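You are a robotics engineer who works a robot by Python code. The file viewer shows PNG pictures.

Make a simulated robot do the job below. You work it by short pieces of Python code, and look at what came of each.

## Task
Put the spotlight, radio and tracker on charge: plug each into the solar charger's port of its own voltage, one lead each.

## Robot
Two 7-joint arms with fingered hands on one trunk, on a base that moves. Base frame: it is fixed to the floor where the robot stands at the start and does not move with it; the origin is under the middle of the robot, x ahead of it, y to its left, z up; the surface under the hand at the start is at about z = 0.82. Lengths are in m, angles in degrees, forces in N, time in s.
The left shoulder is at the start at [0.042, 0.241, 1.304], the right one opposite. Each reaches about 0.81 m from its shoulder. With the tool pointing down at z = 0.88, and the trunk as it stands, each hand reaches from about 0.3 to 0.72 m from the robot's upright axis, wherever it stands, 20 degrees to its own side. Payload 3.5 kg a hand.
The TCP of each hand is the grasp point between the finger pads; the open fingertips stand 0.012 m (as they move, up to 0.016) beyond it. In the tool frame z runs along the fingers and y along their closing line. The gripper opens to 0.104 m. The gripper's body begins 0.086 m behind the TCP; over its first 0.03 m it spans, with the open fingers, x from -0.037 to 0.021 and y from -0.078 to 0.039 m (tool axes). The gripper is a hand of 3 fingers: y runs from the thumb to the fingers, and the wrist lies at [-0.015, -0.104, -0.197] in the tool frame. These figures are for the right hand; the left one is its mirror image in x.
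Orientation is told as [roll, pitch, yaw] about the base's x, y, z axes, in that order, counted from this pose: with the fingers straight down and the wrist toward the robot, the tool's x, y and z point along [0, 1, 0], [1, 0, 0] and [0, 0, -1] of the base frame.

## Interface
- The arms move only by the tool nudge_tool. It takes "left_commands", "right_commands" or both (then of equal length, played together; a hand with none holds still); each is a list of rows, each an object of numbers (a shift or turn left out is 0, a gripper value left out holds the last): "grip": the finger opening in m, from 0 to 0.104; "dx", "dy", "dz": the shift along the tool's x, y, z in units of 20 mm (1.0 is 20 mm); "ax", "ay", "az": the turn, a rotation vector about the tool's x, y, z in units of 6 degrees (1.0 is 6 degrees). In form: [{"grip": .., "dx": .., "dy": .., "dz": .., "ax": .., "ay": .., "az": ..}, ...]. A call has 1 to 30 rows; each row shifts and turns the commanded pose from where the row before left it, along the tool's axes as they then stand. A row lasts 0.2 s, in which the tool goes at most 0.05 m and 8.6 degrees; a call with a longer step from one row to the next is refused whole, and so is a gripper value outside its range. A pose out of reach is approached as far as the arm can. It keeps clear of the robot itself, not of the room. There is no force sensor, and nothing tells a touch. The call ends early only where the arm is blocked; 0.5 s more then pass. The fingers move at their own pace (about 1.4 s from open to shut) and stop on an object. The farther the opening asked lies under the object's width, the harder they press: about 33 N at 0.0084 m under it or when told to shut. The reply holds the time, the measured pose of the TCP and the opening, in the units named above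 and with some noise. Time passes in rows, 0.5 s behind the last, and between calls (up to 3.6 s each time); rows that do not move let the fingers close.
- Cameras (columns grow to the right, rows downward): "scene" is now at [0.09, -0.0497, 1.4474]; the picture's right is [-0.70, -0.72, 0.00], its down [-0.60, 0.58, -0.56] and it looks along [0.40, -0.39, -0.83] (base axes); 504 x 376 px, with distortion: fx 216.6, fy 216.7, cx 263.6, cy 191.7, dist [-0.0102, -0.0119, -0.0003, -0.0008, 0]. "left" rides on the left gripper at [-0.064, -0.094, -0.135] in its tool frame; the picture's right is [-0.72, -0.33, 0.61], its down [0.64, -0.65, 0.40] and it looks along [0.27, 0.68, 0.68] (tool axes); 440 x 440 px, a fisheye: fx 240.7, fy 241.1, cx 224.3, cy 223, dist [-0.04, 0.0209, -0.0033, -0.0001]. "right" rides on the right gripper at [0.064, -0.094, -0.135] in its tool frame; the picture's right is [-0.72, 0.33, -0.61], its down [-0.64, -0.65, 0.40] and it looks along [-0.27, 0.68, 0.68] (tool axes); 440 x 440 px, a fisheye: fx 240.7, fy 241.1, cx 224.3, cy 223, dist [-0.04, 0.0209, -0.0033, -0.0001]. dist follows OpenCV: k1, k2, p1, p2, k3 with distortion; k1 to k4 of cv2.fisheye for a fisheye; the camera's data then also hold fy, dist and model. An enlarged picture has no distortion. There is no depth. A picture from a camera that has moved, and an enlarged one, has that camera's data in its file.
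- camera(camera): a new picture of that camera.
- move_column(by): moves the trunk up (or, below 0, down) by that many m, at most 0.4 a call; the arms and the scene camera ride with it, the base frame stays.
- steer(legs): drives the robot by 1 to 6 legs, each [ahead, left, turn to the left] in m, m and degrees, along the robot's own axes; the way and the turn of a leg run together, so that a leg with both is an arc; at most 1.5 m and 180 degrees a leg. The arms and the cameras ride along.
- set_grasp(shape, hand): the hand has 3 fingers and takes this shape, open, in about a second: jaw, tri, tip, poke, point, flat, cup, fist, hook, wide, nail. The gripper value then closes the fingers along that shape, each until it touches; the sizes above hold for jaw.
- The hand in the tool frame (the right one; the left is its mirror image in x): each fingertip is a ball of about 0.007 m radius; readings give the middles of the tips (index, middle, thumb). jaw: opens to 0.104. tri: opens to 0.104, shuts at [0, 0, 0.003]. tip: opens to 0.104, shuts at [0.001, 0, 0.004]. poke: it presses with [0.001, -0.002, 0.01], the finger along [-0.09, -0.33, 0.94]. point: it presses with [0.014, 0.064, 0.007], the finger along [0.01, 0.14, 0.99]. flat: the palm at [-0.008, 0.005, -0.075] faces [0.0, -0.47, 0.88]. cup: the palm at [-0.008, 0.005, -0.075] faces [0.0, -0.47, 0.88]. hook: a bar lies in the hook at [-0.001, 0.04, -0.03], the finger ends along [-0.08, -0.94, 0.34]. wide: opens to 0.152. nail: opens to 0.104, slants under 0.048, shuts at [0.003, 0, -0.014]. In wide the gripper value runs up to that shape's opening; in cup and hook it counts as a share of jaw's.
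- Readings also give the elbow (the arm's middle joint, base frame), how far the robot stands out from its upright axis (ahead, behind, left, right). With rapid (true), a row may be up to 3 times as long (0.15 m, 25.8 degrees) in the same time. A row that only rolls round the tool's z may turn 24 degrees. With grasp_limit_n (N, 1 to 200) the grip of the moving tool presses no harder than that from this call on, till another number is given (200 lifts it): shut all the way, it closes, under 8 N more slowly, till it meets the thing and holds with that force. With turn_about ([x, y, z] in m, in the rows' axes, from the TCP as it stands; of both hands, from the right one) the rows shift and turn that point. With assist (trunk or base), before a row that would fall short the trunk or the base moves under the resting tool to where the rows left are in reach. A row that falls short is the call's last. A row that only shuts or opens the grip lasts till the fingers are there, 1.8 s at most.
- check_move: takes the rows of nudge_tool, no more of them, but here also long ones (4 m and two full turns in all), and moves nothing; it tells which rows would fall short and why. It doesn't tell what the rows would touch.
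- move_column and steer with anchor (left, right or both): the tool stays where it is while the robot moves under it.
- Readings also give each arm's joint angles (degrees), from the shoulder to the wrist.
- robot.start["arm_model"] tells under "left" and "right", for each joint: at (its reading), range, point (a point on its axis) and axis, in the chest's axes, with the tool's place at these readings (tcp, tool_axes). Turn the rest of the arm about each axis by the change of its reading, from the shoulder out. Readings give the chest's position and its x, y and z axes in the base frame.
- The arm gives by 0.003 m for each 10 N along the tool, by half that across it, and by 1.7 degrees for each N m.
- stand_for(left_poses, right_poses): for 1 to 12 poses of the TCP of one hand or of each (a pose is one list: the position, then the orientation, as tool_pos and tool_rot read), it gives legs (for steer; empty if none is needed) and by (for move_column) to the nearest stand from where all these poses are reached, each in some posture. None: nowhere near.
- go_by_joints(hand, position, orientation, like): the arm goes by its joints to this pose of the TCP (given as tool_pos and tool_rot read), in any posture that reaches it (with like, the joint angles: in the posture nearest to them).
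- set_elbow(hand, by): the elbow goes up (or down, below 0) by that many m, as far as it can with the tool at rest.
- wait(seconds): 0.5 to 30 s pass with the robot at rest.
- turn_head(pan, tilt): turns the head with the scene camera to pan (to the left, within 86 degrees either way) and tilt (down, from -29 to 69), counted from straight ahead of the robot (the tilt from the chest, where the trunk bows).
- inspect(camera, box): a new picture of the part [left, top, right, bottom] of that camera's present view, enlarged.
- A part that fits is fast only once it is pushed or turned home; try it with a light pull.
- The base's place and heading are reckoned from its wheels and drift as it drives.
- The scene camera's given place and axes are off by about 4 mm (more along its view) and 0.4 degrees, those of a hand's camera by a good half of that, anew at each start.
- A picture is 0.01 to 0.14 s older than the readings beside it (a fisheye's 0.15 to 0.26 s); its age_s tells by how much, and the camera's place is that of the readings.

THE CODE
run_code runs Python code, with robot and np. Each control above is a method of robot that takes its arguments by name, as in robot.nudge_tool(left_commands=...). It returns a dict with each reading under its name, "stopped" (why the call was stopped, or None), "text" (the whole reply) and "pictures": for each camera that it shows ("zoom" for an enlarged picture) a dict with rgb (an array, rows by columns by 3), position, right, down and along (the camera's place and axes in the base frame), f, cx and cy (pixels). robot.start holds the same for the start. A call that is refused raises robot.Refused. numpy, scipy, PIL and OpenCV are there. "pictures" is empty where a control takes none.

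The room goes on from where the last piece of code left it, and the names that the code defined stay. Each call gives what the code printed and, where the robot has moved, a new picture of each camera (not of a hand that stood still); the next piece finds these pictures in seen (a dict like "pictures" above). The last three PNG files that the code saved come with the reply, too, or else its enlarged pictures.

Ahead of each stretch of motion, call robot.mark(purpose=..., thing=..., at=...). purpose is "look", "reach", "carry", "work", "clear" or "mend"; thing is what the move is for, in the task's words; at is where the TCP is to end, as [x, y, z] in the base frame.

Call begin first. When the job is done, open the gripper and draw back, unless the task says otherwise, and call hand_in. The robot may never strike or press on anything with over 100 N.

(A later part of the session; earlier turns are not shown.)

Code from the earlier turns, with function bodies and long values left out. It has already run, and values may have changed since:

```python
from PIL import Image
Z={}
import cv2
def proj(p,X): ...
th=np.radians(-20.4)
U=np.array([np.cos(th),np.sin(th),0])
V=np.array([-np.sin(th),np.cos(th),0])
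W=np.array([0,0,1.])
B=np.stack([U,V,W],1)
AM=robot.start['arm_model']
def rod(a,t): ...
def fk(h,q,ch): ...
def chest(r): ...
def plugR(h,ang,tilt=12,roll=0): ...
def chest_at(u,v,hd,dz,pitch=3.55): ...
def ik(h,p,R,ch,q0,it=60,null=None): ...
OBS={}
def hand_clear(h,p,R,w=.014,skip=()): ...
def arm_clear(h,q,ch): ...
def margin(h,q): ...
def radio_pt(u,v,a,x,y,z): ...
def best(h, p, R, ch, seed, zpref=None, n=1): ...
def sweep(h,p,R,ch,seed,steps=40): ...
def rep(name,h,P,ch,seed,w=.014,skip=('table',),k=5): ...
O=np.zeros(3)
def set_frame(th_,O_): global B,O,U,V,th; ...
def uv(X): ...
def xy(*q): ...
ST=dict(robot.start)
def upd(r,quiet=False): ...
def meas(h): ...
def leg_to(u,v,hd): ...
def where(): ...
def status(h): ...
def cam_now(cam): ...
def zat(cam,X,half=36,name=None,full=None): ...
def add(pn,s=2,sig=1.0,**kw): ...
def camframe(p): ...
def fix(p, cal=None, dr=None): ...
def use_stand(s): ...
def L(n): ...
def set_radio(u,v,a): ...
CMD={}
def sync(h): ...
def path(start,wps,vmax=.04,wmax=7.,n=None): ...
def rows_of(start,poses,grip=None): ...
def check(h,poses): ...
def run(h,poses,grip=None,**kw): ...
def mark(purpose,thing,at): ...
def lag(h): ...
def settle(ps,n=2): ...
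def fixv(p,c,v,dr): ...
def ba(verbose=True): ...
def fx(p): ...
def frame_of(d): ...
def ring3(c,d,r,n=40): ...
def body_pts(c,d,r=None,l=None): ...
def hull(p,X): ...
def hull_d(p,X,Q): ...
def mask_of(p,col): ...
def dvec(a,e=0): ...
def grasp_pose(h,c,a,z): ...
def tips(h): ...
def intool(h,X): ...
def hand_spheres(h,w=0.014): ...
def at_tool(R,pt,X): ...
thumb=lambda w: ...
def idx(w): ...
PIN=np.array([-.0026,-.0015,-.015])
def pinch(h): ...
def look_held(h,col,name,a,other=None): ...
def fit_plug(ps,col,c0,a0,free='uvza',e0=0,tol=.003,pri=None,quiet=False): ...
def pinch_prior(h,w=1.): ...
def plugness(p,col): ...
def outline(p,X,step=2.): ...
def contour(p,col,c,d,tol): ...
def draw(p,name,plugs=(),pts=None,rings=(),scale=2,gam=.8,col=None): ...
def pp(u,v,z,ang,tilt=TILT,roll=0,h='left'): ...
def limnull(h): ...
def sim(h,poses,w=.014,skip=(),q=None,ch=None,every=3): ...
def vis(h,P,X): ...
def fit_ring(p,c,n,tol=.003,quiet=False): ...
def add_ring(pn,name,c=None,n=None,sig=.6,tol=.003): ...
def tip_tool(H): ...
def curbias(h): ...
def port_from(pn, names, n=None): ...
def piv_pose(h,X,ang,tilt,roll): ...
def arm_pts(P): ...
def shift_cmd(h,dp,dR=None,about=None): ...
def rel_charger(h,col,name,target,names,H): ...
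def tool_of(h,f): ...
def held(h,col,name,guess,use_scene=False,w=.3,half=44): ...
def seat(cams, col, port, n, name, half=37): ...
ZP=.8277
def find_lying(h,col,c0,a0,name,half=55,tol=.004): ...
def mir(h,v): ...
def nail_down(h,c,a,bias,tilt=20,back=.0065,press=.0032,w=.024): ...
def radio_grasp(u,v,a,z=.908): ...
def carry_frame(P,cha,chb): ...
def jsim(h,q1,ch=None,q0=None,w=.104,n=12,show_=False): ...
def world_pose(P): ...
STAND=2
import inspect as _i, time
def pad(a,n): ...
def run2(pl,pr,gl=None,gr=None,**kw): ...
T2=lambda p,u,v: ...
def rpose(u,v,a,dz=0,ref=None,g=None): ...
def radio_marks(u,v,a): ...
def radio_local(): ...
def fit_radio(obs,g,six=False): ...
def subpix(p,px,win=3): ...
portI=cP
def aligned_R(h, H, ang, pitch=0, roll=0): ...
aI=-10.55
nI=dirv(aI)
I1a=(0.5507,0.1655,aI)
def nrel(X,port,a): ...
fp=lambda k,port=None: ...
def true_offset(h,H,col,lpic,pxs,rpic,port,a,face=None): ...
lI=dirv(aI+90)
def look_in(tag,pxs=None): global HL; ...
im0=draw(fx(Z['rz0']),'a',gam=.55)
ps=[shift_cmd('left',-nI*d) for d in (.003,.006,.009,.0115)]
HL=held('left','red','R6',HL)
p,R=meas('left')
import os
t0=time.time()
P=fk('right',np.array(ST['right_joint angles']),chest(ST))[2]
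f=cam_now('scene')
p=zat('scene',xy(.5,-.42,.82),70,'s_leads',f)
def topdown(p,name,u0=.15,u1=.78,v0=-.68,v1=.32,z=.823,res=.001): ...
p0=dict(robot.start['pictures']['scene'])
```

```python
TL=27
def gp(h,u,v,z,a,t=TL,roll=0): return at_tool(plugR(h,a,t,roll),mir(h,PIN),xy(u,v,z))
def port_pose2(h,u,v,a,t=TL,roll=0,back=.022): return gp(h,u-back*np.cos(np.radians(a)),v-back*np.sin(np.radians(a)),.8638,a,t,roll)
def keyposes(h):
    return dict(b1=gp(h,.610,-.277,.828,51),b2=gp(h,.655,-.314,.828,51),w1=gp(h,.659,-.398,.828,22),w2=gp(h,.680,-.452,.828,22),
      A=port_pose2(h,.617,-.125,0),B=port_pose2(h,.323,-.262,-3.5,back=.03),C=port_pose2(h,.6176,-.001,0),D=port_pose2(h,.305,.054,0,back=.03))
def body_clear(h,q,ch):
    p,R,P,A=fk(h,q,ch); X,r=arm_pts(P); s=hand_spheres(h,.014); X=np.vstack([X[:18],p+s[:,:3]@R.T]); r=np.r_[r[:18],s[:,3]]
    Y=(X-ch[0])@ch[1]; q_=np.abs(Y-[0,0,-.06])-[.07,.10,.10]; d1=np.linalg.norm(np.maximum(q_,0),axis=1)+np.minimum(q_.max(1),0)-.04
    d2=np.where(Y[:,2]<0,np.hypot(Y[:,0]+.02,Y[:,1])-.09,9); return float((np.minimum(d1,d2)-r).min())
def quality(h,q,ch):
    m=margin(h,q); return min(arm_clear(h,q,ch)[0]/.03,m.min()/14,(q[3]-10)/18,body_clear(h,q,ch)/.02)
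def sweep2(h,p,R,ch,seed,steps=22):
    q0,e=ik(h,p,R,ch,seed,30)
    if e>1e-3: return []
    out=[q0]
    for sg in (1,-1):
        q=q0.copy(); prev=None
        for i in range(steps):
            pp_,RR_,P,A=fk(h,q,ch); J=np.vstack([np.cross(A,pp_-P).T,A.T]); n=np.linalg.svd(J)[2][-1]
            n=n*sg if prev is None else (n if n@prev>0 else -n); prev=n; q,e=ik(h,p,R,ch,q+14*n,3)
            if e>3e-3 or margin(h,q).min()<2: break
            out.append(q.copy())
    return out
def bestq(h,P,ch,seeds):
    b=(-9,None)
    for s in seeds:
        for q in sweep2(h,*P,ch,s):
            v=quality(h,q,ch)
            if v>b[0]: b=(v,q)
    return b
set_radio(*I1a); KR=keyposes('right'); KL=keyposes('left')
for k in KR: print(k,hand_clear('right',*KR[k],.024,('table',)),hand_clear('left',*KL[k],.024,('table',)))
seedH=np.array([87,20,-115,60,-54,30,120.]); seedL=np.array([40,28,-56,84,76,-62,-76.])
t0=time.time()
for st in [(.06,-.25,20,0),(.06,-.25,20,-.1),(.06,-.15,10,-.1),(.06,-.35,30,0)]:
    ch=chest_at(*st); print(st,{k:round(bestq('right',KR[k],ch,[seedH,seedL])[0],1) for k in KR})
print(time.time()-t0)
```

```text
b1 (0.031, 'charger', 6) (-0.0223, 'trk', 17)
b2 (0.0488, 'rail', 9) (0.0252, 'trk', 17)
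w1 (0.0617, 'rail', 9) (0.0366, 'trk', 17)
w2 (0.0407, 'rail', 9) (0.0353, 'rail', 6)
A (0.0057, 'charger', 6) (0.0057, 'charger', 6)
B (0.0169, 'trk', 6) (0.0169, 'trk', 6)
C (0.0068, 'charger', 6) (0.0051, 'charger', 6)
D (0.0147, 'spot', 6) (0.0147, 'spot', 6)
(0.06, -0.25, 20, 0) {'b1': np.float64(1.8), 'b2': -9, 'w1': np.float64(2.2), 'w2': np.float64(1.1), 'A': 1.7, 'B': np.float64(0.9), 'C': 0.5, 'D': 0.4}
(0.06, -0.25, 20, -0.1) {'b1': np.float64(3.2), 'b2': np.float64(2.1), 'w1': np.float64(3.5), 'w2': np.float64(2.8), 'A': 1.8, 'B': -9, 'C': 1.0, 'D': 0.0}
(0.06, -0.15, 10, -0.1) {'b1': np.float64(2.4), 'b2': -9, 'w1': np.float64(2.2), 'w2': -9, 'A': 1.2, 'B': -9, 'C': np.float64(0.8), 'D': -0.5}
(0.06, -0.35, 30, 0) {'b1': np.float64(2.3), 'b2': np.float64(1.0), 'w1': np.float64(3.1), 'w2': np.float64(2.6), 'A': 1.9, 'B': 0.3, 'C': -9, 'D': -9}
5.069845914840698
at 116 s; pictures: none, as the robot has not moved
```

```python
def leg_ok(u,v): return min(np.hypot(u-.27,v-.222),np.hypot(u-.27,v+.555))>=.265 and u<=.075
RES={}
def scan(sts,keys,h='right',K=None,seeds=None):
    K=K or KR
    for st in sts:
        if not leg_ok(*st[:2]): continue
        ch=chest_at(*st); out={}
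        for k in keys:
            if (h,st,k) not in RES: RES[(h,st,k)]=bestq(h,K[k],ch,seeds or [seedH,seedL])
            out[k]=RES[(h,st,k)][0]
        print(st,' '.join('%s %4.1f'%(k,v) for k,v in out.items()))
t0=time.time()
scan([(.07,v,hd,dz) for dz in (0,-.07) for v in (-.3,-.22,-.14) for hd in (15,25,35)],['b1','b2','w1','w2','A','B','C'])
print(time.time()-t0)
```

```text
(0.07, -0.3, 15, 0) b1  0.7 b2 -9.0 w1  2.0 w2  1.1 A  1.3 B  0.7 C -9.0
(0.07, -0.3, 25, 0) b1  2.4 b2  1.0 w1  2.9 w2  2.3 A  1.9 B  0.6 C  0.2
(0.07, -0.3, 35, 0) b1  3.2 b2  2.3 w1  3.5 w2  2.9 A  2.5 B  0.4 C  1.7
(0.07, -0.22, 15, 0) b1  1.5 b2 -9.0 w1  1.8 w2 -9.0 A  1.6 B  0.8 C  0.6
(0.07, -0.22, 25, 0) b1  2.7 b2  1.3 w1  2.7 w2  1.8 A  2.1 B  0.7 C  1.6
(0.07, -0.22, 35, 0) b1  3.3 b2  2.3 w1  3.2 w2  2.4 A  2.5 B  0.6 C  2.2
(0.07, -0.14, 15, 0) b1  1.6 b2 -9.0 w1  1.0 w2 -9.0 A  1.6 B  0.6 C  1.3
(0.07, -0.14, 25, 0) b1  2.6 b2  0.8 w1  2.1 w2 -9.0 A  2.0 B  0.6 C  1.9
(0.07, -0.14, 35, 0) b1  3.2 b2  2.0 w1  2.6 w2  1.0 A  2.3 B  0.6 C  2.4
(0.07, -0.3, 15, -0.07) b1  2.3 b2  0.8 w1  3.1 w2  2.5 A  1.5 B -1.5 C -9.0
(0.07, -0.3, 25, -0.07) b1  3.3 b2  2.5 w1  3.8 w2  3.3 A  2.2 B -2.1 C  1.0
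(0.07, -0.3, 35, -0.07) b1  4.0 b2  3.3 w1  4.1 w2  3.8 A  2.5 B -9.0 C  1.8
(0.07, -0.22, 15, -0.07) b1  2.7 b2  1.3 w1  2.9 w2  2.1 A  1.7 B -9.0 C  1.0
(0.07, -0.22, 25, -0.07) b1  3.5 b2  2.6 w1  3.6 w2  2.9 A  2.1 B -9.0 C  1.5
(0.07, -0.22, 35, -0.07) b1  3.7 b2  3.3 w1  4.0 w2  3.3 A  2.5 B -9.0 C  1.8
(0.07, -0.14, 15, -0.07) b1  2.8 b2  1.1 w1  2.4 w2  0.9 A  1.5 B -9.0 C  1.4
(0.07, -0.14, 25, -0.07) b1  2.9 b2  2.3 w1  3.1 w2  2.0 A  1.8 B -9.0 C  1.8
(0.07, -0.14, 35, -0.07) b1  2.7 b2  2.4 w1  3.3 w2  2.4 A  2.1 B -9.0 C  1.8
24.805522918701172
at 116 s; pictures: none, as the robot has not moved
```

```python
t0=time.time()
scan([(u,v,hd,dz) for dz in (0,) for u in (-.12,-.04,.04) for v in (-.25,-.1,.05,.2) for hd in (0,20)],['B','C','D'])
print(time.time()-t0)
```

```text
(-0.12, -0.25, 0, 0) B  3.3 C -9.0 D -9.0
(-0.12, -0.25, 20, 0) B  2.1 C -9.0 D  1.0
(-0.12, -0.1, 0, 0) B  2.9 C -9.0 D  1.7
(-0.12, -0.1, 20, 0) B  1.9 C -9.0 D  2.4
(-0.12, 0.05, 0, 0) B  3.5 C -9.0 D  2.4
(-0.12, 0.05, 20, 0) B  2.8 C -9.0 D  2.0
(-0.12, 0.2, 0, 0) B  3.2 C -9.0 D  2.4
(-0.12, 0.2, 20, 0) B -9.0 C -9.0 D  1.7
(-0.04, -0.25, 0, 0) B  2.3 C -9.0 D -9.0
(-0.04, -0.25, 20, 0) B  1.4 C -9.0 D  1.0
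(-0.04, -0.1, 0, 0) B  1.8 C -9.0 D  1.8
(-0.04, -0.1, 20, 0) B  1.2 C  0.3 D  2.4
(-0.04, 0.05, 0, 0) B  2.5 C -9.0 D  2.2
(-0.04, 0.05, 20, 0) B  2.1 C  1.4 D  1.3
(-0.04, 0.2, 0, 0) B  3.6 C -9.0 D  1.7
(-0.04, 0.2, 20, 0) B  3.6 C  1.6 D  1.0
(0.04, -0.25, 0, 0) B  1.5 C -9.0 D -9.0
(0.04, -0.25, 20, 0) B  0.9 C -0.3 D  0.6
(0.04, -0.1, 0, 0) B  1.1 C -0.4 D  1.2
(0.04, -0.1, 20, 0) B  0.7 C  1.3 D  1.2
(0.04, 0.05, 0, 0) B  1.8 C  0.9 D  1.5
(0.04, 0.05, 20, 0) B  1.7 C  1.2 D  1.0
10.45816159248352
at 116 s; pictures: none, as the robot has not moved
```

```python
J=(.549,.120,2); F2=(.543,.075,0)
set_radio(*J)
for roll in (0,10,15,20):
    for sg in (1,):
        P=[port_pose2('right',.6176,-.001,0,TL,sg*roll,b) for b in (.021,.034,.05)]
        print(roll,(P[0][1][:,2]@B).round(2),[hand_clear('right',*p_,.007,('charger',)) for p_ in P])
KR['C2']=port_pose2('right',.6176,-.001,0,TL,15,.025)
KR['J']=(radio_pt(*J,-.006,0,.918),plugR('right',J[2],0)); KR['F2']=(radio_pt(*F2,-.006,0,.918),plugR('right',F2[2],0))
OB_=dict(OBS); OBS.pop('aerial')
scan([(.07,v,hd,0) for v in (-.22,-.18,-.14) for hd in (30,36,42)],['b2','w2','A','C2','J','F2'])
OBS.update(OB_)
for k in ('b1','b2','w1','w2','A','C2','J','F2'):
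    st=(.07,-.18,36,0); ch=chest_at(*st); v_,q=RES.get(('right',st,k)) or bestq('right',KR[k],ch,[seedH,seedL]); print(k,round(v_,1),q.round(0),uv(fk('right',q,ch)[2][3]).round(2),arm_clear('right',q,ch))
```

```text
0 [ 0.45 -0.   -0.89] [(0.0014, 'radio', 2), (0.0009, 'radio', 2), (0.0004, 'radio', 2)]
10 [ 0.45  0.15 -0.88] [(0.0065, 'radio', 2), (0.006, 'radio', 2), (0.0055, 'radio', 2)]
15 [ 0.45  0.23 -0.86] [(0.0095, 'radio', 2), (0.0091, 'radio', 2), (0.0085, 'radio', 2)]
20 [ 0.45  0.3  -0.84] [(0.013, 'radio', 2), (0.0125, 'radio', 2), (0.0119, 'radio', 2)]
(0.07, -0.22, 30, 0) b2  1.9 w2  2.1 A  2.3 C2  1.9 J  1.3 F2  2.3
(0.07, -0.22, 36, 0) b2  2.4 w2  2.4 A  2.5 C2  2.2 J  2.3 F2  3.1
(0.07, -0.22, 42, 0) b2  2.8 w2  2.6 A  2.5 C2  2.4 J  2.9 F2  3.3
(0.07, -0.18, 30, 0) b2  1.8 w2  1.6 A  2.2 C2  1.9 J  2.2 F2  2.9
(0.07, -0.18, 36, 0) b2  2.3 w2  1.9 A  2.4 C2  2.3 J  3.0 F2  3.2
(0.07, -0.18, 42, 0) b2  2.6 w2  2.1 A  2.5 C2  2.4 J  3.3 F2  3.3
(0.07, -0.14, 30, 0) b2  1.5 w2  0.4 A  2.1 C2  1.9 J  2.8 F2  3.0
(0.07, -0.14, 36, 0) b2  2.0 w2  1.1 A  2.3 C2  2.2 J  3.2 F2  3.2
(0.07, -0.14, 42, 0) b2  2.3 w2  1.2 A  2.5 C2  2.4 J  3.4 F2  3.3
b1 3.3 [ 52.  66. -97.  70. -26.  45.  22.] [ 0.49 -0.5   1.2 ] (0.1213, 'yagi', 16)
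b2 2.3 [  58.   61. -106.   51.  -15.   58.   13.] [ 0.5  -0.47  1.2 ] (0.1066, 'rail', 0)
w1 3.0 [  47.   74. -102.   63.    6.   41.   11.] [ 0.47 -0.54  1.22] (0.1351, 'rail', 0)
w2 1.9 [ 35.  70. -87.  44.  -0.  56.  14.] [ 0.46 -0.53  1.2 ] (0.123, 'rail', 0)
A 2.4 [  66.   57. -109.  102.    2.  -28.   42.] [ 0.52 -0.45  1.21] (0.0723, 'yagi', 4)
C2 2.3 [  68.   39. -114.   87.  -27.  -27.   82.] [ 0.52 -0.36  1.18] (0.0682, 'yagi', 6)
J 3.0 [  77.   19. -100.   65.   89.  -33.  -11.] [ 0.51 -0.24  1.22] (0.0911, 'yagi', 14)
F2 3.2 [ 76.  28. -99.  80.  76. -33.   1.] [ 0.53 -0.29  1.21] (0.0948, 'yagi', 15)
at 116 s; pictures: none, as the robot has not moved
```

```python
set_radio(*I1a)
N0=shift_cmd('left',nI*.003-lI*.001)
Rpk=plugR('left',5,22)
ps0=[N0,N0]
ps1=path(N0,[(N0[0]+W*.03-nI*.006+lI*.002,N0[1]),(N0[0]+W*.07-nI*.03+lI*.05,plugR('left',-10,28)),(xy(.33,.40,1.0),Rpk)],vmax=.035)
ps1=[(N0[0]+W*.006-nI*.001,N0[1])]+[p_ for p_ in ps1 if p_[0][2]>N0[0][2]+.010]
qq=sim('left',ps0+ps1,.026,every=1); check('left',ps0+ps1)
```

```text
0 [0.485 0.175 0.856] [ 31.  32. -54.  92.  71. -46. -89.] e 0.0 elb [0.2  0.46 1.08] (0.0066, 'radio', 6) (0.1032, 'radio', 0)
1 [0.485 0.175 0.856] [ 31.  32. -54.  92.  71. -46. -89.] e 0.0 elb [0.2  0.46 1.08] (0.0066, 'radio', 6) (0.1032, 'radio', 0)
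2 [0.484 0.175 0.862] [ 31.  33. -53.  94.  70. -47. -88.] e 0.0 elb [0.2  0.46 1.08] (0.0076, 'radio', 6) (0.108, 'radio', 0)
3 [0.483 0.176 0.867] [ 31.  33. -53.  95.  70. -47. -87.] e 0.0 elb [0.2  0.46 1.08] (0.0084, 'radio', 6) (0.1124, 'radio', 0)
4 [0.476 0.186 0.898] [ 32.  37. -52. 102.  69. -50. -80.] e 0.0 elb [0.19 0.48 1.09] (0.0155, 'spot', 2) (0.1437, 'radio', 0)
5 [0.47  0.214 0.917] [ 32.  42. -49. 106.  72. -53. -78.] e 0.0 elb [0.18 0.5  1.1 ] (0.0302, 'radio', 8) (0.1731, 'radio', 0)
6 [0.46  0.242 0.933] [ 31.  47. -47. 110.  75. -54. -75.] e 0.0 elb [0.17 0.52 1.12] (0.0472, 'radio', 0) (0.2034, 'radio', 0)
7 [0.446 0.27  0.949] [ 29.  53. -44. 114.  78. -53. -73.] e 0.0 elb [0.15 0.54 1.14] (0.069, 'radio', 0) (0.2352, 'radio', 0)
8 [0.429 0.296 0.963] [ 26.  60. -41. 118.  81. -51. -72.] e 0.0 elb [0.13 0.56 1.16] (0.0968, 'radio', 0) (0.2668, 'aerial', 0)
9 [0.409 0.322 0.975] [ 22.  68. -38. 122.  85. -48. -72.] e 0.0 elb [0.11 0.58 1.19] (0.1253, 'radio', 1) (0.2987, 'radio', 0)
10 [0.388 0.346 0.985] [ 17.  76. -35. 125.  91. -43. -73.] e 0.0 elb [0.09 0.6  1.23] (0.1554, 'radio', 1) (0.3299, 'radio', 0)
11 [0.364 0.37  0.993] [ 10.  88. -33. 128. 100. -34. -78.] e 0.0 elb [0.07 0.61 1.28] (0.1865, 'radio', 1) (0.3537, 'lamp', 23)
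12 [0.339 0.393 0.999] [  7. 100. -38. 130. 116. -24. -91.] e 0.0 elb [0.07 0.6  1.34] (0.2028, 'table', 1) (0.3537, 'lamp', 23)
13 [0.33 0.4  1.  ] [  9. 102. -42. 131. 123. -22. -97.] e 0.0 elb [0.06 0.6  1.35] (0.2065, 'table', 1) (0.3537, 'lamp', 23)
rows 14 worst hand (0.0066, 'radio', 6, 0) arm (0.1032, 'radio', 0, 0) err 0.0 margin 13
check: every row is in reach
at 116 s; pictures: scene
```

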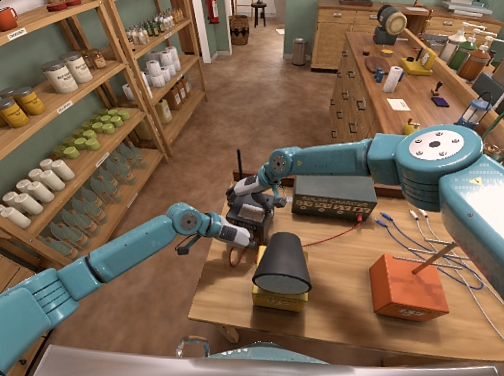

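```python
ps1=path(N0,[(N0[0]+W*.03-nI*.006+lI*.002,N0[1]),(N0[0]+W*.07-nI*.025+lI*.05,N0[1]),(xy(.39,.35,.98),plugR('left',-5,35))],vmax=.035)
ps1=[(N0[0]+W*.007-nI*.001,N0[1]),(N0[0]+W*.02-nI*.004+lI*.001,N0[1])]+[p_ for p_ in ps1 if p_[0][2]>N0[0][2]+.028]
qq=sim('left',ps0+ps1,.026,every=4)
mark('clear','red lead plug in the radio',ps1[-1][0])
r=run('left',[N0,N0,N0]+ps1,grip=[.003,.026,.026]+[.026]*len(ps1)) if False else None
print(ST['left_gripper_width'])
rows=rows_of(CMD['left'],[N0,N0,N0]+ps1); 
for i,row in enumerate(rows):
    if i>=1: row['grip']=.026
r=upd(robot.nudge_tool(left_commands=rows)); CMD['left']=ps1[-1]; status('left'); lag('left')
Z['s_rin']=zat('scene',portI,31,'s_rin'); draw(fx(Z['s_rin']),'a',gam=.7)
Z['rz2']=zat('right',portI-nI*.015,30,'rz2'); draw(fx(Z['rz2']),'b',gam=.55)
Z['l_rin']=zat('left',portI-nI*.015,30,'l_rin'); draw(fx(Z['l_rin']),'c',gam=.55)
```

```text
0 [0.485 0.175 0.856] [ 31.  32. -54.  92.  71. -46. -89.] e 0.0 elb [0.2  0.46 1.08] (0.0066, 'radio', 6) (0.1032, 'radio', 0)
4 [0.477 0.185 0.897] [ 32.  37. -52. 101.  70. -50. -82.] e 0.0 elb [0.19 0.48 1.09] (0.015, 'spot', 2) (0.142, 'radio', 0)
8 [0.438 0.293 0.96 ] [ 24.  60. -41. 117.  83. -46. -84.] e 0.0 elb [0.13 0.56 1.16] (0.0891, 'radio', 0) (0.263, 'radio', 0)
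11 [0.39 0.35 0.98] [  9.  81. -34. 126.  98. -29. -92.] e 0.0 elb [0.07 0.6  1.25] (0.158, 'radio', 1) (0.3346, 'lamp', 0)
rows 12 worst hand (0.0066, 'radio', 6, 0) arm (0.1032, 'radio', 0, 0) err 0.0 margin 18
0.0054
left uvz [0.3905 0.3495 0.9822] rot [35.2, 0.2, -115.4] w 0.0261 q [  9.   81.3 -34.4 125.8  97.6 -29.1 -92. ] elb [0.0737 0.6027 1.245 ] (0.3351, 'lamp', 0)
  lag uvz mm [ 0.5 -0.5  2.2] deg [ 0.18 -0.22  0.03]
at 120 s; pictures: scene, left, a.png, b.png, c.png
```

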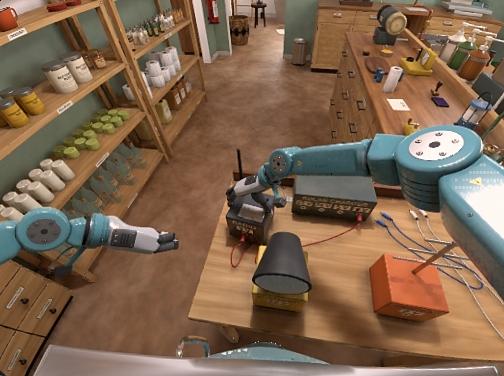

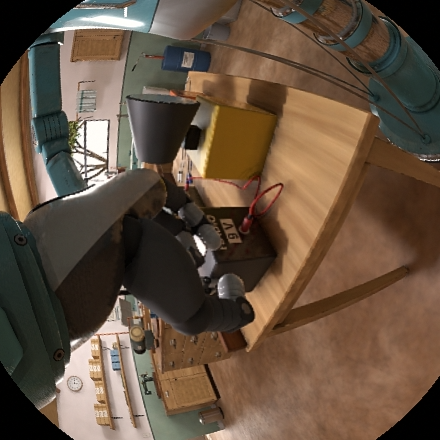

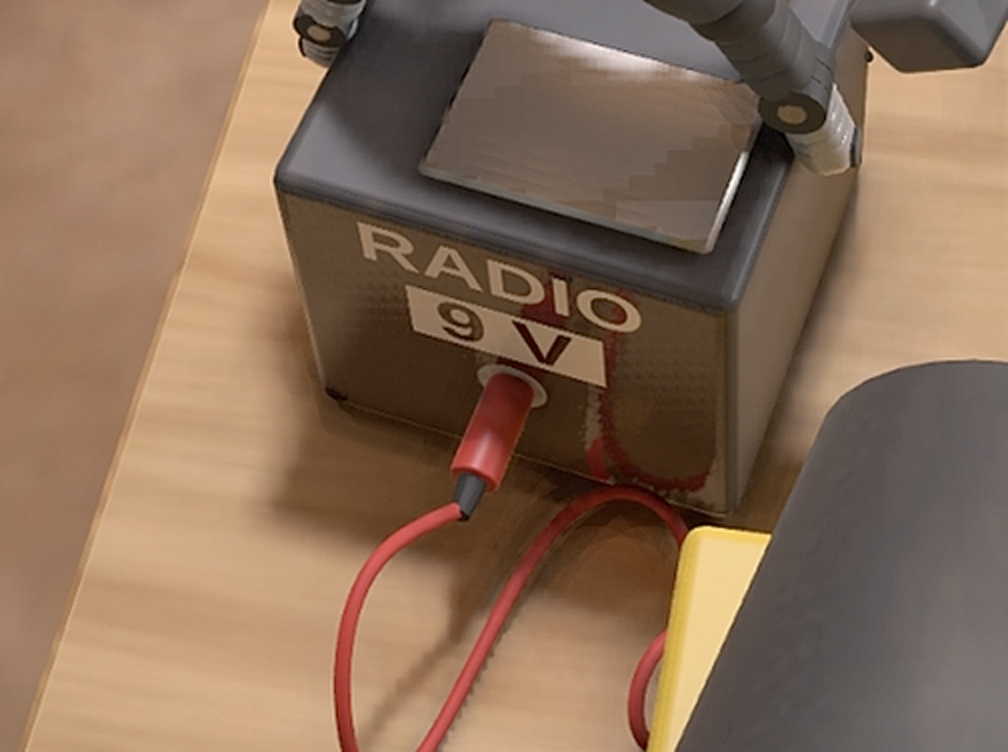

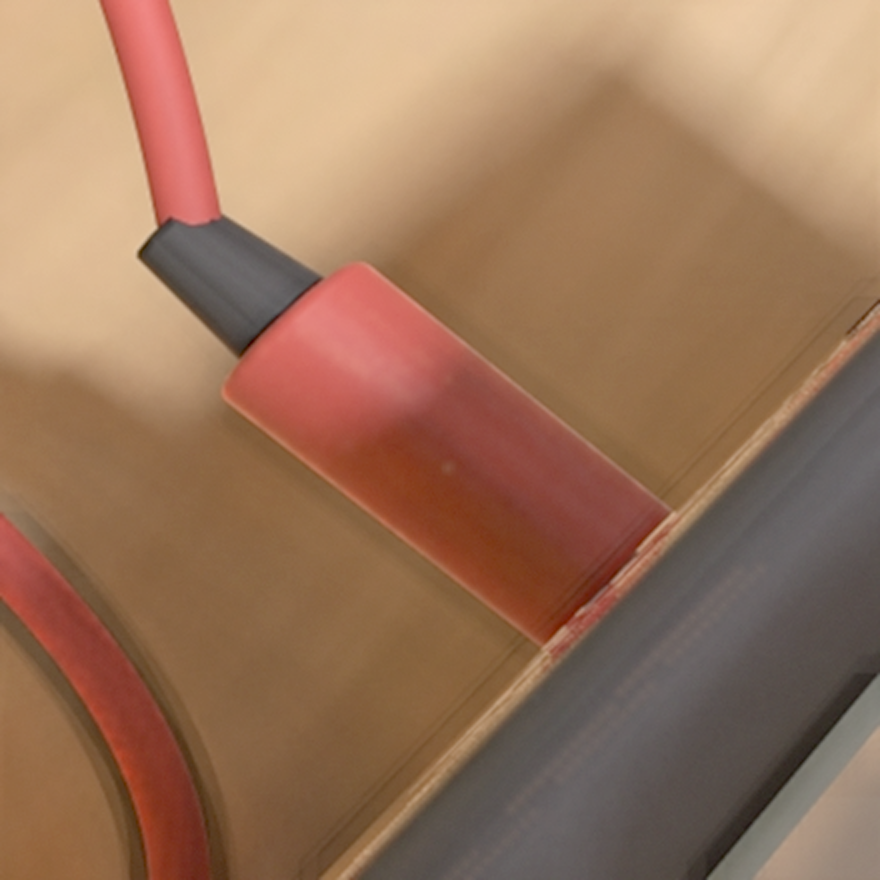

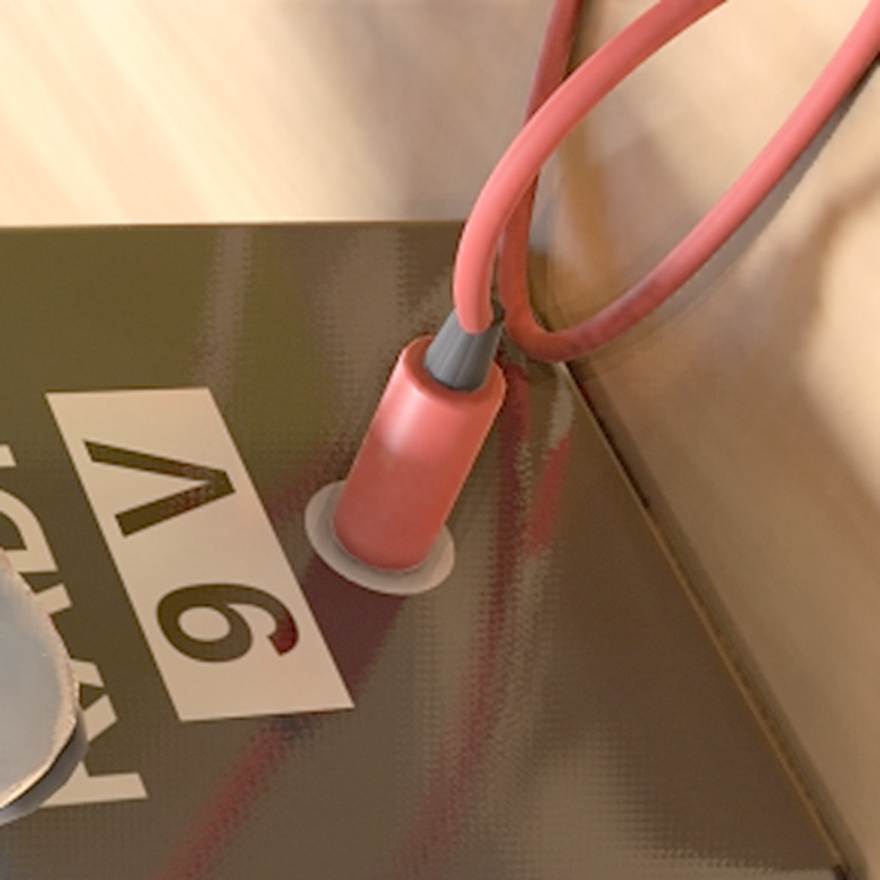

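```python
psC=path(CMD['right'],[rpose(.552,.165,-6,.003),rpose(.551,.118,0,.003)],vmax=.012)+[rpose(.551,.124,0,.003)]
mark('carry','radio',psC[-1][0])
r=run('right',settle(psC,2))
print(np.round(ST['right_fingertips'],4))
M=radio_marks(.549,.125,-2)
p=zat('scene',M.mean(0)-W*.04,42,'s_g5'); draw(fx(p),'a',pts=M,gam=.8)
p=zat('right',xy(.53,.12,.92),110,'r_g5'); draw(fx(p),'b',pts=M,gam=.7)
Z['l_g5']=zat('left',xy(.47,.125,.86),45,'l_g5'); draw(fx(Z['l_g5']),'c',gam=.6)
```

```text
right uvz [0.5449 0.1314 0.9266] rot [0.3, -0.4, 69.5] w 0.1129 q [  85.2   10.9 -115.4   65.3  -52.5   33.1  127.1] elb [ 0.4133 -0.1767  1.2506] (0.0931, 'yagi', 9)
  lag uvz mm [-0.1  7.4  5.6] deg [ 0.4   0.3  -0.07]
[[ 0.0059  0.0655 -0.0005]
 [-0.0109  0.0642  0.0021]
 [ 0.0065 -0.0652 -0.0013]]
at 122 s; pictures: scene, right, a.png, b.png, c.png
```

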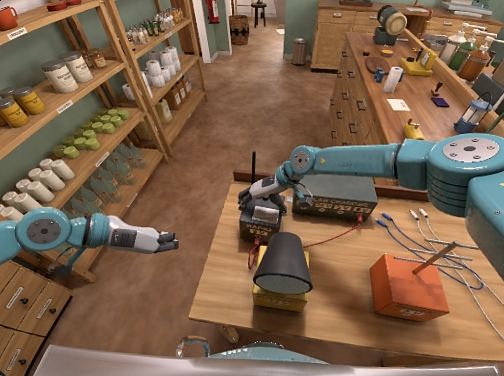

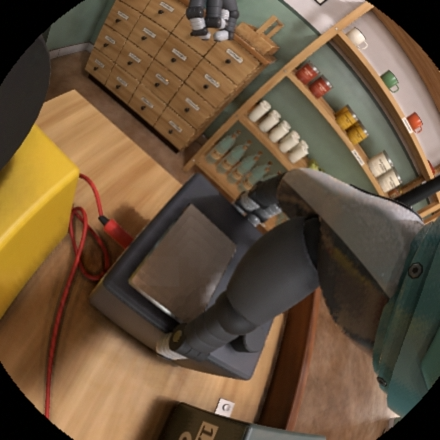

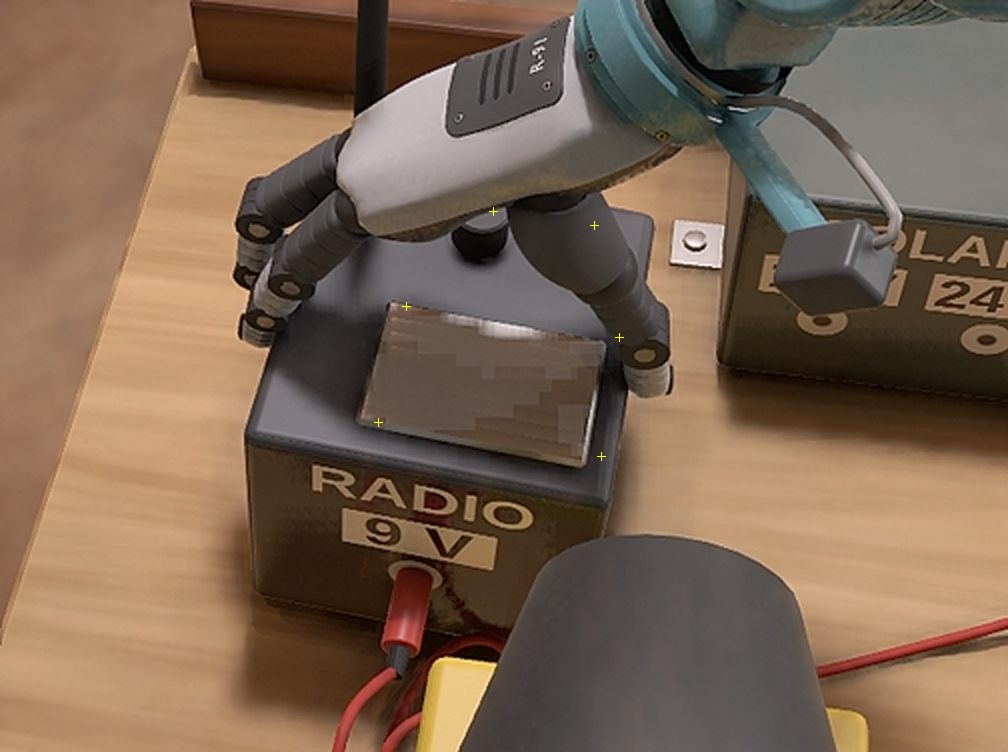

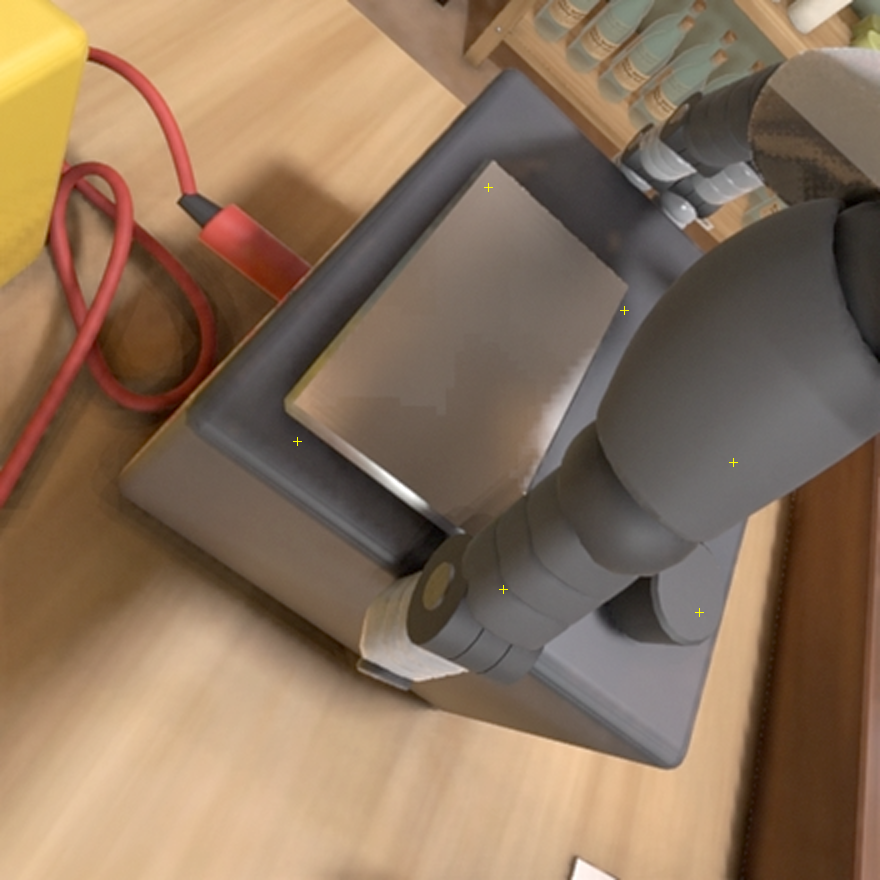

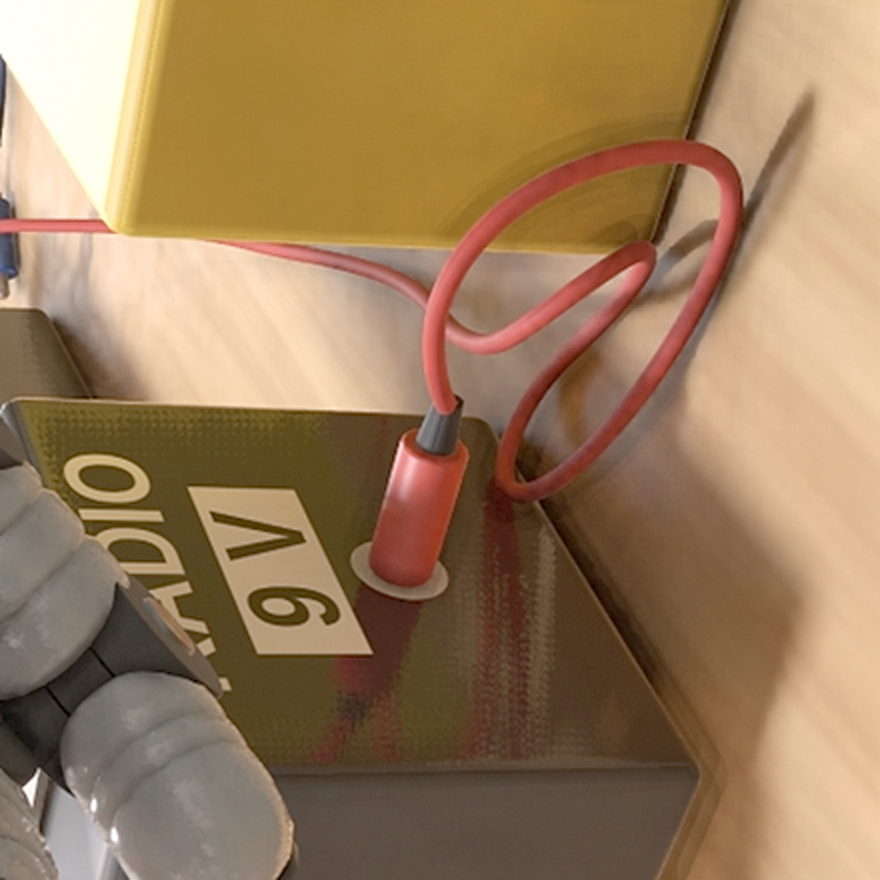

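```python
ob={'s_g5':dict(wBL=(389,303),wFL=(358,423),wFR=(585,465),wBR=(606,340)),'r_g5':dict(wFL=(494,160),wBL=(628,286),wFR=(285,403))}
J=tuple(fit_radio(ob,(.549,.13,-3))); set_radio(*J)
S3=(.07,-.21,38); S2=(uv([*ST['robot x, y, heading'][:2],0])[0],uv([*ST['robot x, y, heading'][:2],0])[1],ST['robot x, y, heading'][2]-np.degrees(th)); print(S2)
def ride(P,s0,s1):
    Rz=rod(W,np.radians(s1[2]-s0[2])); return xy(s1[0],s1[1],0)+Rz@(P[0]-xy(s0[0],s0[1],0)),Rz@P[1]
def stands_along(s0,s1,n=8):
    t=np.radians(s1[2]-s0[2]); d=np.array(s1[:2])-np.array(s0[:2])
    Mx=lambda t:np.array([[np.sin(t)/t,-(1-np.cos(t))/t],[(1-np.cos(t))/t,np.sin(t)/t]]) if abs(t)>1e-5 else np.eye(2)
    s=np.linalg.solve(Mx(t),d); return [(*(np.array(s0[:2])+Mx(t*f)@s*f),s0[2]+np.degrees(t)*f) for f in np.linspace(0,1,n)]
def drive_sim(s0,s1,qs,ws,skip=()):
    dz=ST['chest position'][2]-1.3052
    for s in stands_along(s0,s1):
        ch=chest_at(*s,dz); o=[]
        for h in qs:
            p,R,P,A=fk(h,qs[h],ch); o+=[h[0],uv(p).round(2),hand_clear(h,p,R,ws[h],skip),arm_clear(h,qs[h],ch)]
        print(np.round(s,3),'legs %.3f'%min(np.hypot(s[0]-.27,s[1]-.222),np.hypot(s[0]-.27,s[1]+.555)),*o)
N1=shift_cmd('right',V*.006+W*.004)
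Ptr=ride((xy(.625,-.285,1.07),plugR('right',48,8)),S3,S2); print('travel pose',uv(Ptr[0]))
psU=path(N1,[(N1[0]+W*.045-U*.002,N1[1]),(N1[0]+W*.085-V*.05-U*.012,N1[1]),(xy(.51,-.1,1.07),plugR('right',8,4)),Ptr],vmax=.04)
qT=sim('right',psU,.152,every=2); check('right',[N1]+psU)
drive_sim(S2,S3,dict(right=qT,left=np.array(ST['left_joint angles'])),dict(right=.1,left=.026))
```

```text
radio [ 0.5458  0.1295 -3.3843] rms px 2.71
(np.float64(0.055506840797183245), np.float64(0.06400513345909614), np.float64(5.432472773390497))
travel pose [ 0.4829 -0.298   1.07  ]
0 [0.545 0.13  0.937] [  87.   11. -116.   67.  -53.   33.  129.] e 0.0 elb [ 0.42 -0.18  1.26] (0.0115, 'aerial', 7) (0.1007, 'aerial', 0)
2 [0.537 0.103 0.998] [  97.   19. -118.   80.  -53.   34.  135.] e 0.0 elb [ 0.42 -0.22  1.31] (0.0218, 'aerial', 6) (0.1408, 'yagi', 7)
4 [0.527 0.038 1.031] [ 103.   31. -118.   92.  -54.   37.  132.] e 0.0 elb [ 0.4  -0.28  1.33] (0.0544, 'aerial', 5) (0.1484, 'yagi', 5)
6 [ 0.518 -0.031  1.059] [ 106.   44. -117.   99.  -53.   43.  124.] e 0.0 elb [ 0.37 -0.34  1.34] (0.085, 'lamp', 0) (0.1555, 'yagi', 3)
8 [ 0.51  -0.103  1.07 ] [ 108.   56. -116.  101.  -52.   51.  113.] e 0.0 elb [ 0.33 -0.39  1.34] (0.093, 'lamp', 0) (0.1578, 'yagi', 3)
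10 [ 0.5   -0.176  1.07 ] [ 108.   66. -116.  101.  -51.   59.  101.] e 0.0 elb [ 0.28 -0.42  1.33] (0.0774, 'yagi', 12) (0.151, 'yagi', 3)
12 [ 0.49  -0.249  1.07 ] [ 109.   75. -115.   96.  -49.   68.   89.] e 0.0 elb [ 0.25 -0.45  1.32] (0.042, 'yagi', 2) (0.1485, 'yagi', 3)
14 [ 0.483 -0.298  1.07 ] [ 109.   79. -115.   91.  -49.   75.   80.] e 0.0 elb [ 0.23 -0.45  1.32] (0.0317, 'yagi', 1) (0.1557, 'yagi', 2)
rows 15 worst hand (0.0115, 'aerial', 7, 0) arm (0.1007, 'aerial', 0, 0) err 0.0 margin 29
check: every row is in reach
[0.056 0.064 5.432] legs 0.266 r [ 0.49 -0.3   1.07] (0.0434, 'yagi', 2) (0.1547, 'yagi', 2) l [0.39 0.35 0.98] (0.172, 'table', 1) (0.3381, 'lamp', 0)
[ 0.048  0.025 10.085] legs 0.297 r [ 0.51 -0.3   1.07] (0.0595, 'yagi', 2) (0.1633, 'yagi', 3) l [0.36 0.34 0.98] (0.1683, 'lamp', 2) (0.3222, 'lamp', 0)
[ 0.044 -0.014 14.737] legs 0.327 r [ 0.53 -0.3   1.07] (0.076, 'yagi', 2) (0.1734, 'yagi', 4) l [0.33 0.33 0.98] (0.1462, 'lamp', 2) (0.3082, 'lamp', 0)
[ 0.043 -0.054 19.39 ] legs 0.358 r [ 0.55 -0.3   1.07] (0.0925, 'yagi', 1) (0.1851, 'yagi', 5) l [0.3  0.31 0.98] (0.1299, 'lamp', 2) (0.2963, 'lamp', 0)
[ 0.045 -0.094 24.042] legs 0.388 r [ 0.57 -0.3   1.07] (0.1085, 'yagi', 1) (0.1968, 'yagi', 17) l [0.27 0.29 0.98] (0.1169, 'lamp', 2) (0.287, 'lamp', 0)
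[ 0.05  -0.133 28.695] legs 0.418 r [ 0.59 -0.29  1.07] (0.1245, 'yagi', 1) (0.191, 'yagi', 18) l [0.24 0.27 0.98] (0.1086, 'lamp', 2) (0.2804, 'lamp', 0)
[ 0.058 -0.172 33.347] legs 0.438 r [ 0.61 -0.29  1.07] (0.1359, 'charger', 0) (0.1865, 'yagi', 19) l [0.22 0.24 0.98] (0.1061, 'lamp', 2) (0.2767, 'lamp', 0)
[ 0.07 -0.21 38.  ] legs 0.399 r [ 0.63 -0.28  1.07] (0.1309, 'charger', 0) (0.183, 'yagi', 20) l [0.2  0.21 0.98] (0.1096, 'lamp', 2) (0.2759, 'lamp', 0)
at 122 s; pictures: scene
```

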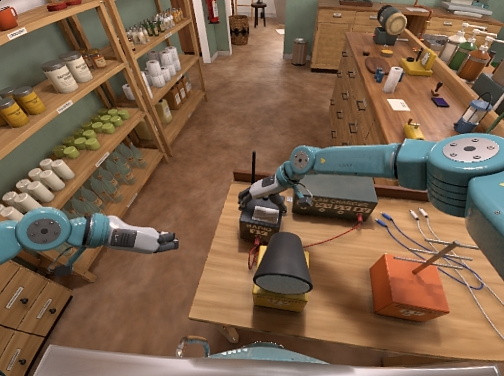

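```python
Ptr=(Ptr[0]+U*.015,Ptr[1])
psU=path(N1,[(N1[0]+W*.045-U*.002,N1[1]),(N1[0]+W*.085-V*.05-U*.012,N1[1]),(xy(.52,-.1,1.07),plugR('right',8,4)),Ptr],vmax=.04)
mark('clear','radio',Ptr[0])
rows=rows_of(CMD['right'],[N1,N1,N1]+psU)
for i,row in enumerate(rows):
    if i>=1: row['grip']=.145
r=upd(robot.nudge_tool(right_commands=rows)); CMD['right']=psU[-1]; status('right'); lag('right')
mark('reach','blue lead plug',Ptr[0])
r=upd(robot.set_grasp(shape='nail',hand='right')); print(ST['right_shape'],ST['right_gripper_width'],ST['right_fingertips'])
M=radio_marks(*J)
p=zat('scene',M.mean(0)-W*.04,36,'s_g6'); draw(fx(p),'a',pts=M,gam=.8)
```

```text
right uvz [ 0.4987 -0.2982  1.0692] rot [-7.9, -0.2, 85.1] w 0.1458 q [ 104.    75.8 -110.4   86.8  -48.3   75.7   79. ] elb [ 0.2432 -0.4498  1.3143] (0.1586, 'yagi', 3)
  lag uvz mm [ 0.9 -0.2 -0.8] deg [0.17 0.15 0.1 ]
nail 0.0985 [[0.0005, 0.0589, 0.0027], [-0.0092, -0.0021, -0.0416], [0.0001, -0.0595, 0.0008]]
at 128 s; pictures: scene, right, a.png
```

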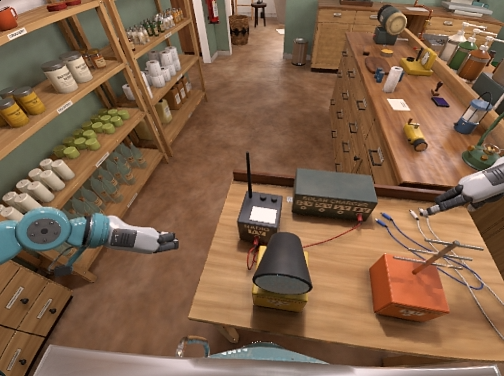

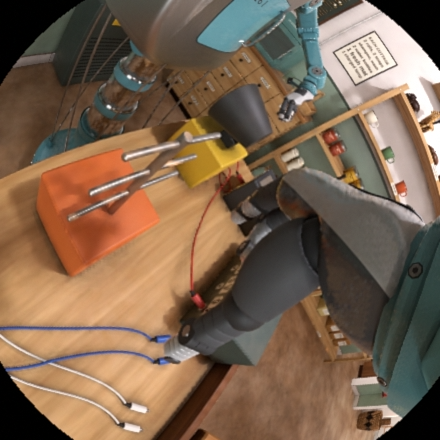

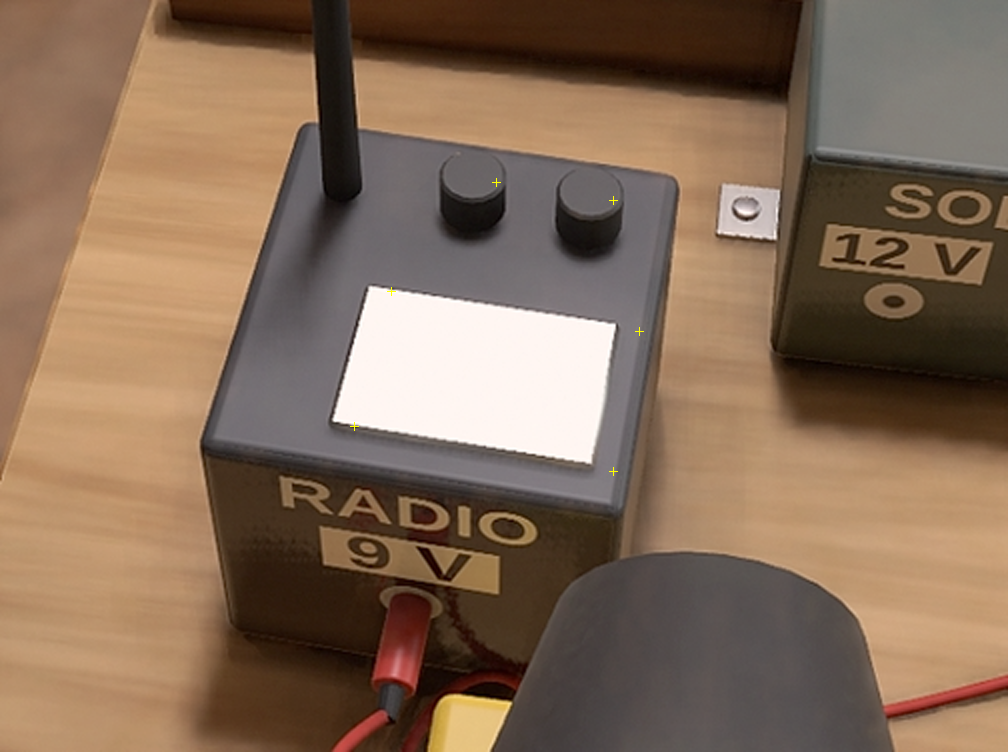

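```python
J=tuple(fit_radio({'s_g6':dict(wBL=(369,286),wFL=(332,421),wFR=(591,463),wBR=(616,323),kL=(473,177),kR=(590,194))},J)); set_radio(*J)
Z['r_b']=zat('right',xy(.63,-.285,.828),37,'r_b'); Z['r_w']=zat('right',xy(.673,-.415,.828),37,'r_w')
Z['s_bw']=zat('scene',xy(.65,-.35,.828),36,'s_bw')
PLG={}
for k,col,a0,pn in (('b1','blue',51,'r_b'),('b2','blue',51,'r_b'),('w1','white',22,'r_w'),('w2','white',22,'r_w')):
    c=xy(L(k)[0],L(k)[1],ZP)
    try:
        c,a,e=fit_plug([fx(Z[pn]),fx(Z['s_bw'])],col,c,a0,'uvza',tol=.003); PLG[k]=(uv(c),a)
    except Exception as ex: print(k,ex); PLG[k]=(uv(c),a0)
pl=lambda ks:[(xy(PLG[k][0]),dvec(PLG[k][1])) for k in ks]
draw(fx(Z['r_b']),'a',pl(['b1','b2']),col='blue'); draw(fx(Z['r_w']),'b',pl(['w1','w2']),col='white'); draw(fx(Z['s_bw']),'c',pl(PLG))
```

```text
radio [ 0.5469  0.1363 -2.8195] rms px 0.26
plug {'u': 0.616, 'v': -0.2715, 'z': 0.8288, 'a': 50.466, 'e': 0.0, 'r': 0.0063, 'l': 0.0289} n [102, 81] mad mm 0.1
plug {'u': 0.6463, 'v': -0.2964, 'z': 0.8294, 'a': 50.9262, 'e': 0.0, 'r': 0.0063, 'l': 0.0289} n [81, 89] mad mm 0.05
plug {'u': 0.6647, 'v': -0.3975, 'z': 0.8283, 'a': 22.277, 'e': 0.0, 'r': 0.0063, 'l': 0.0289} n [130, 43] mad mm 0.0
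plug {'u': 0.6851, 'v': -0.4362, 'z': 0.8247, 'a': 22.7329, 'e': 0.0, 'r': 0.0063, 'l': 0.0289} n [17, 36] mad mm 0.17
at 128 s; pictures: a.png, b.png, c.png
```

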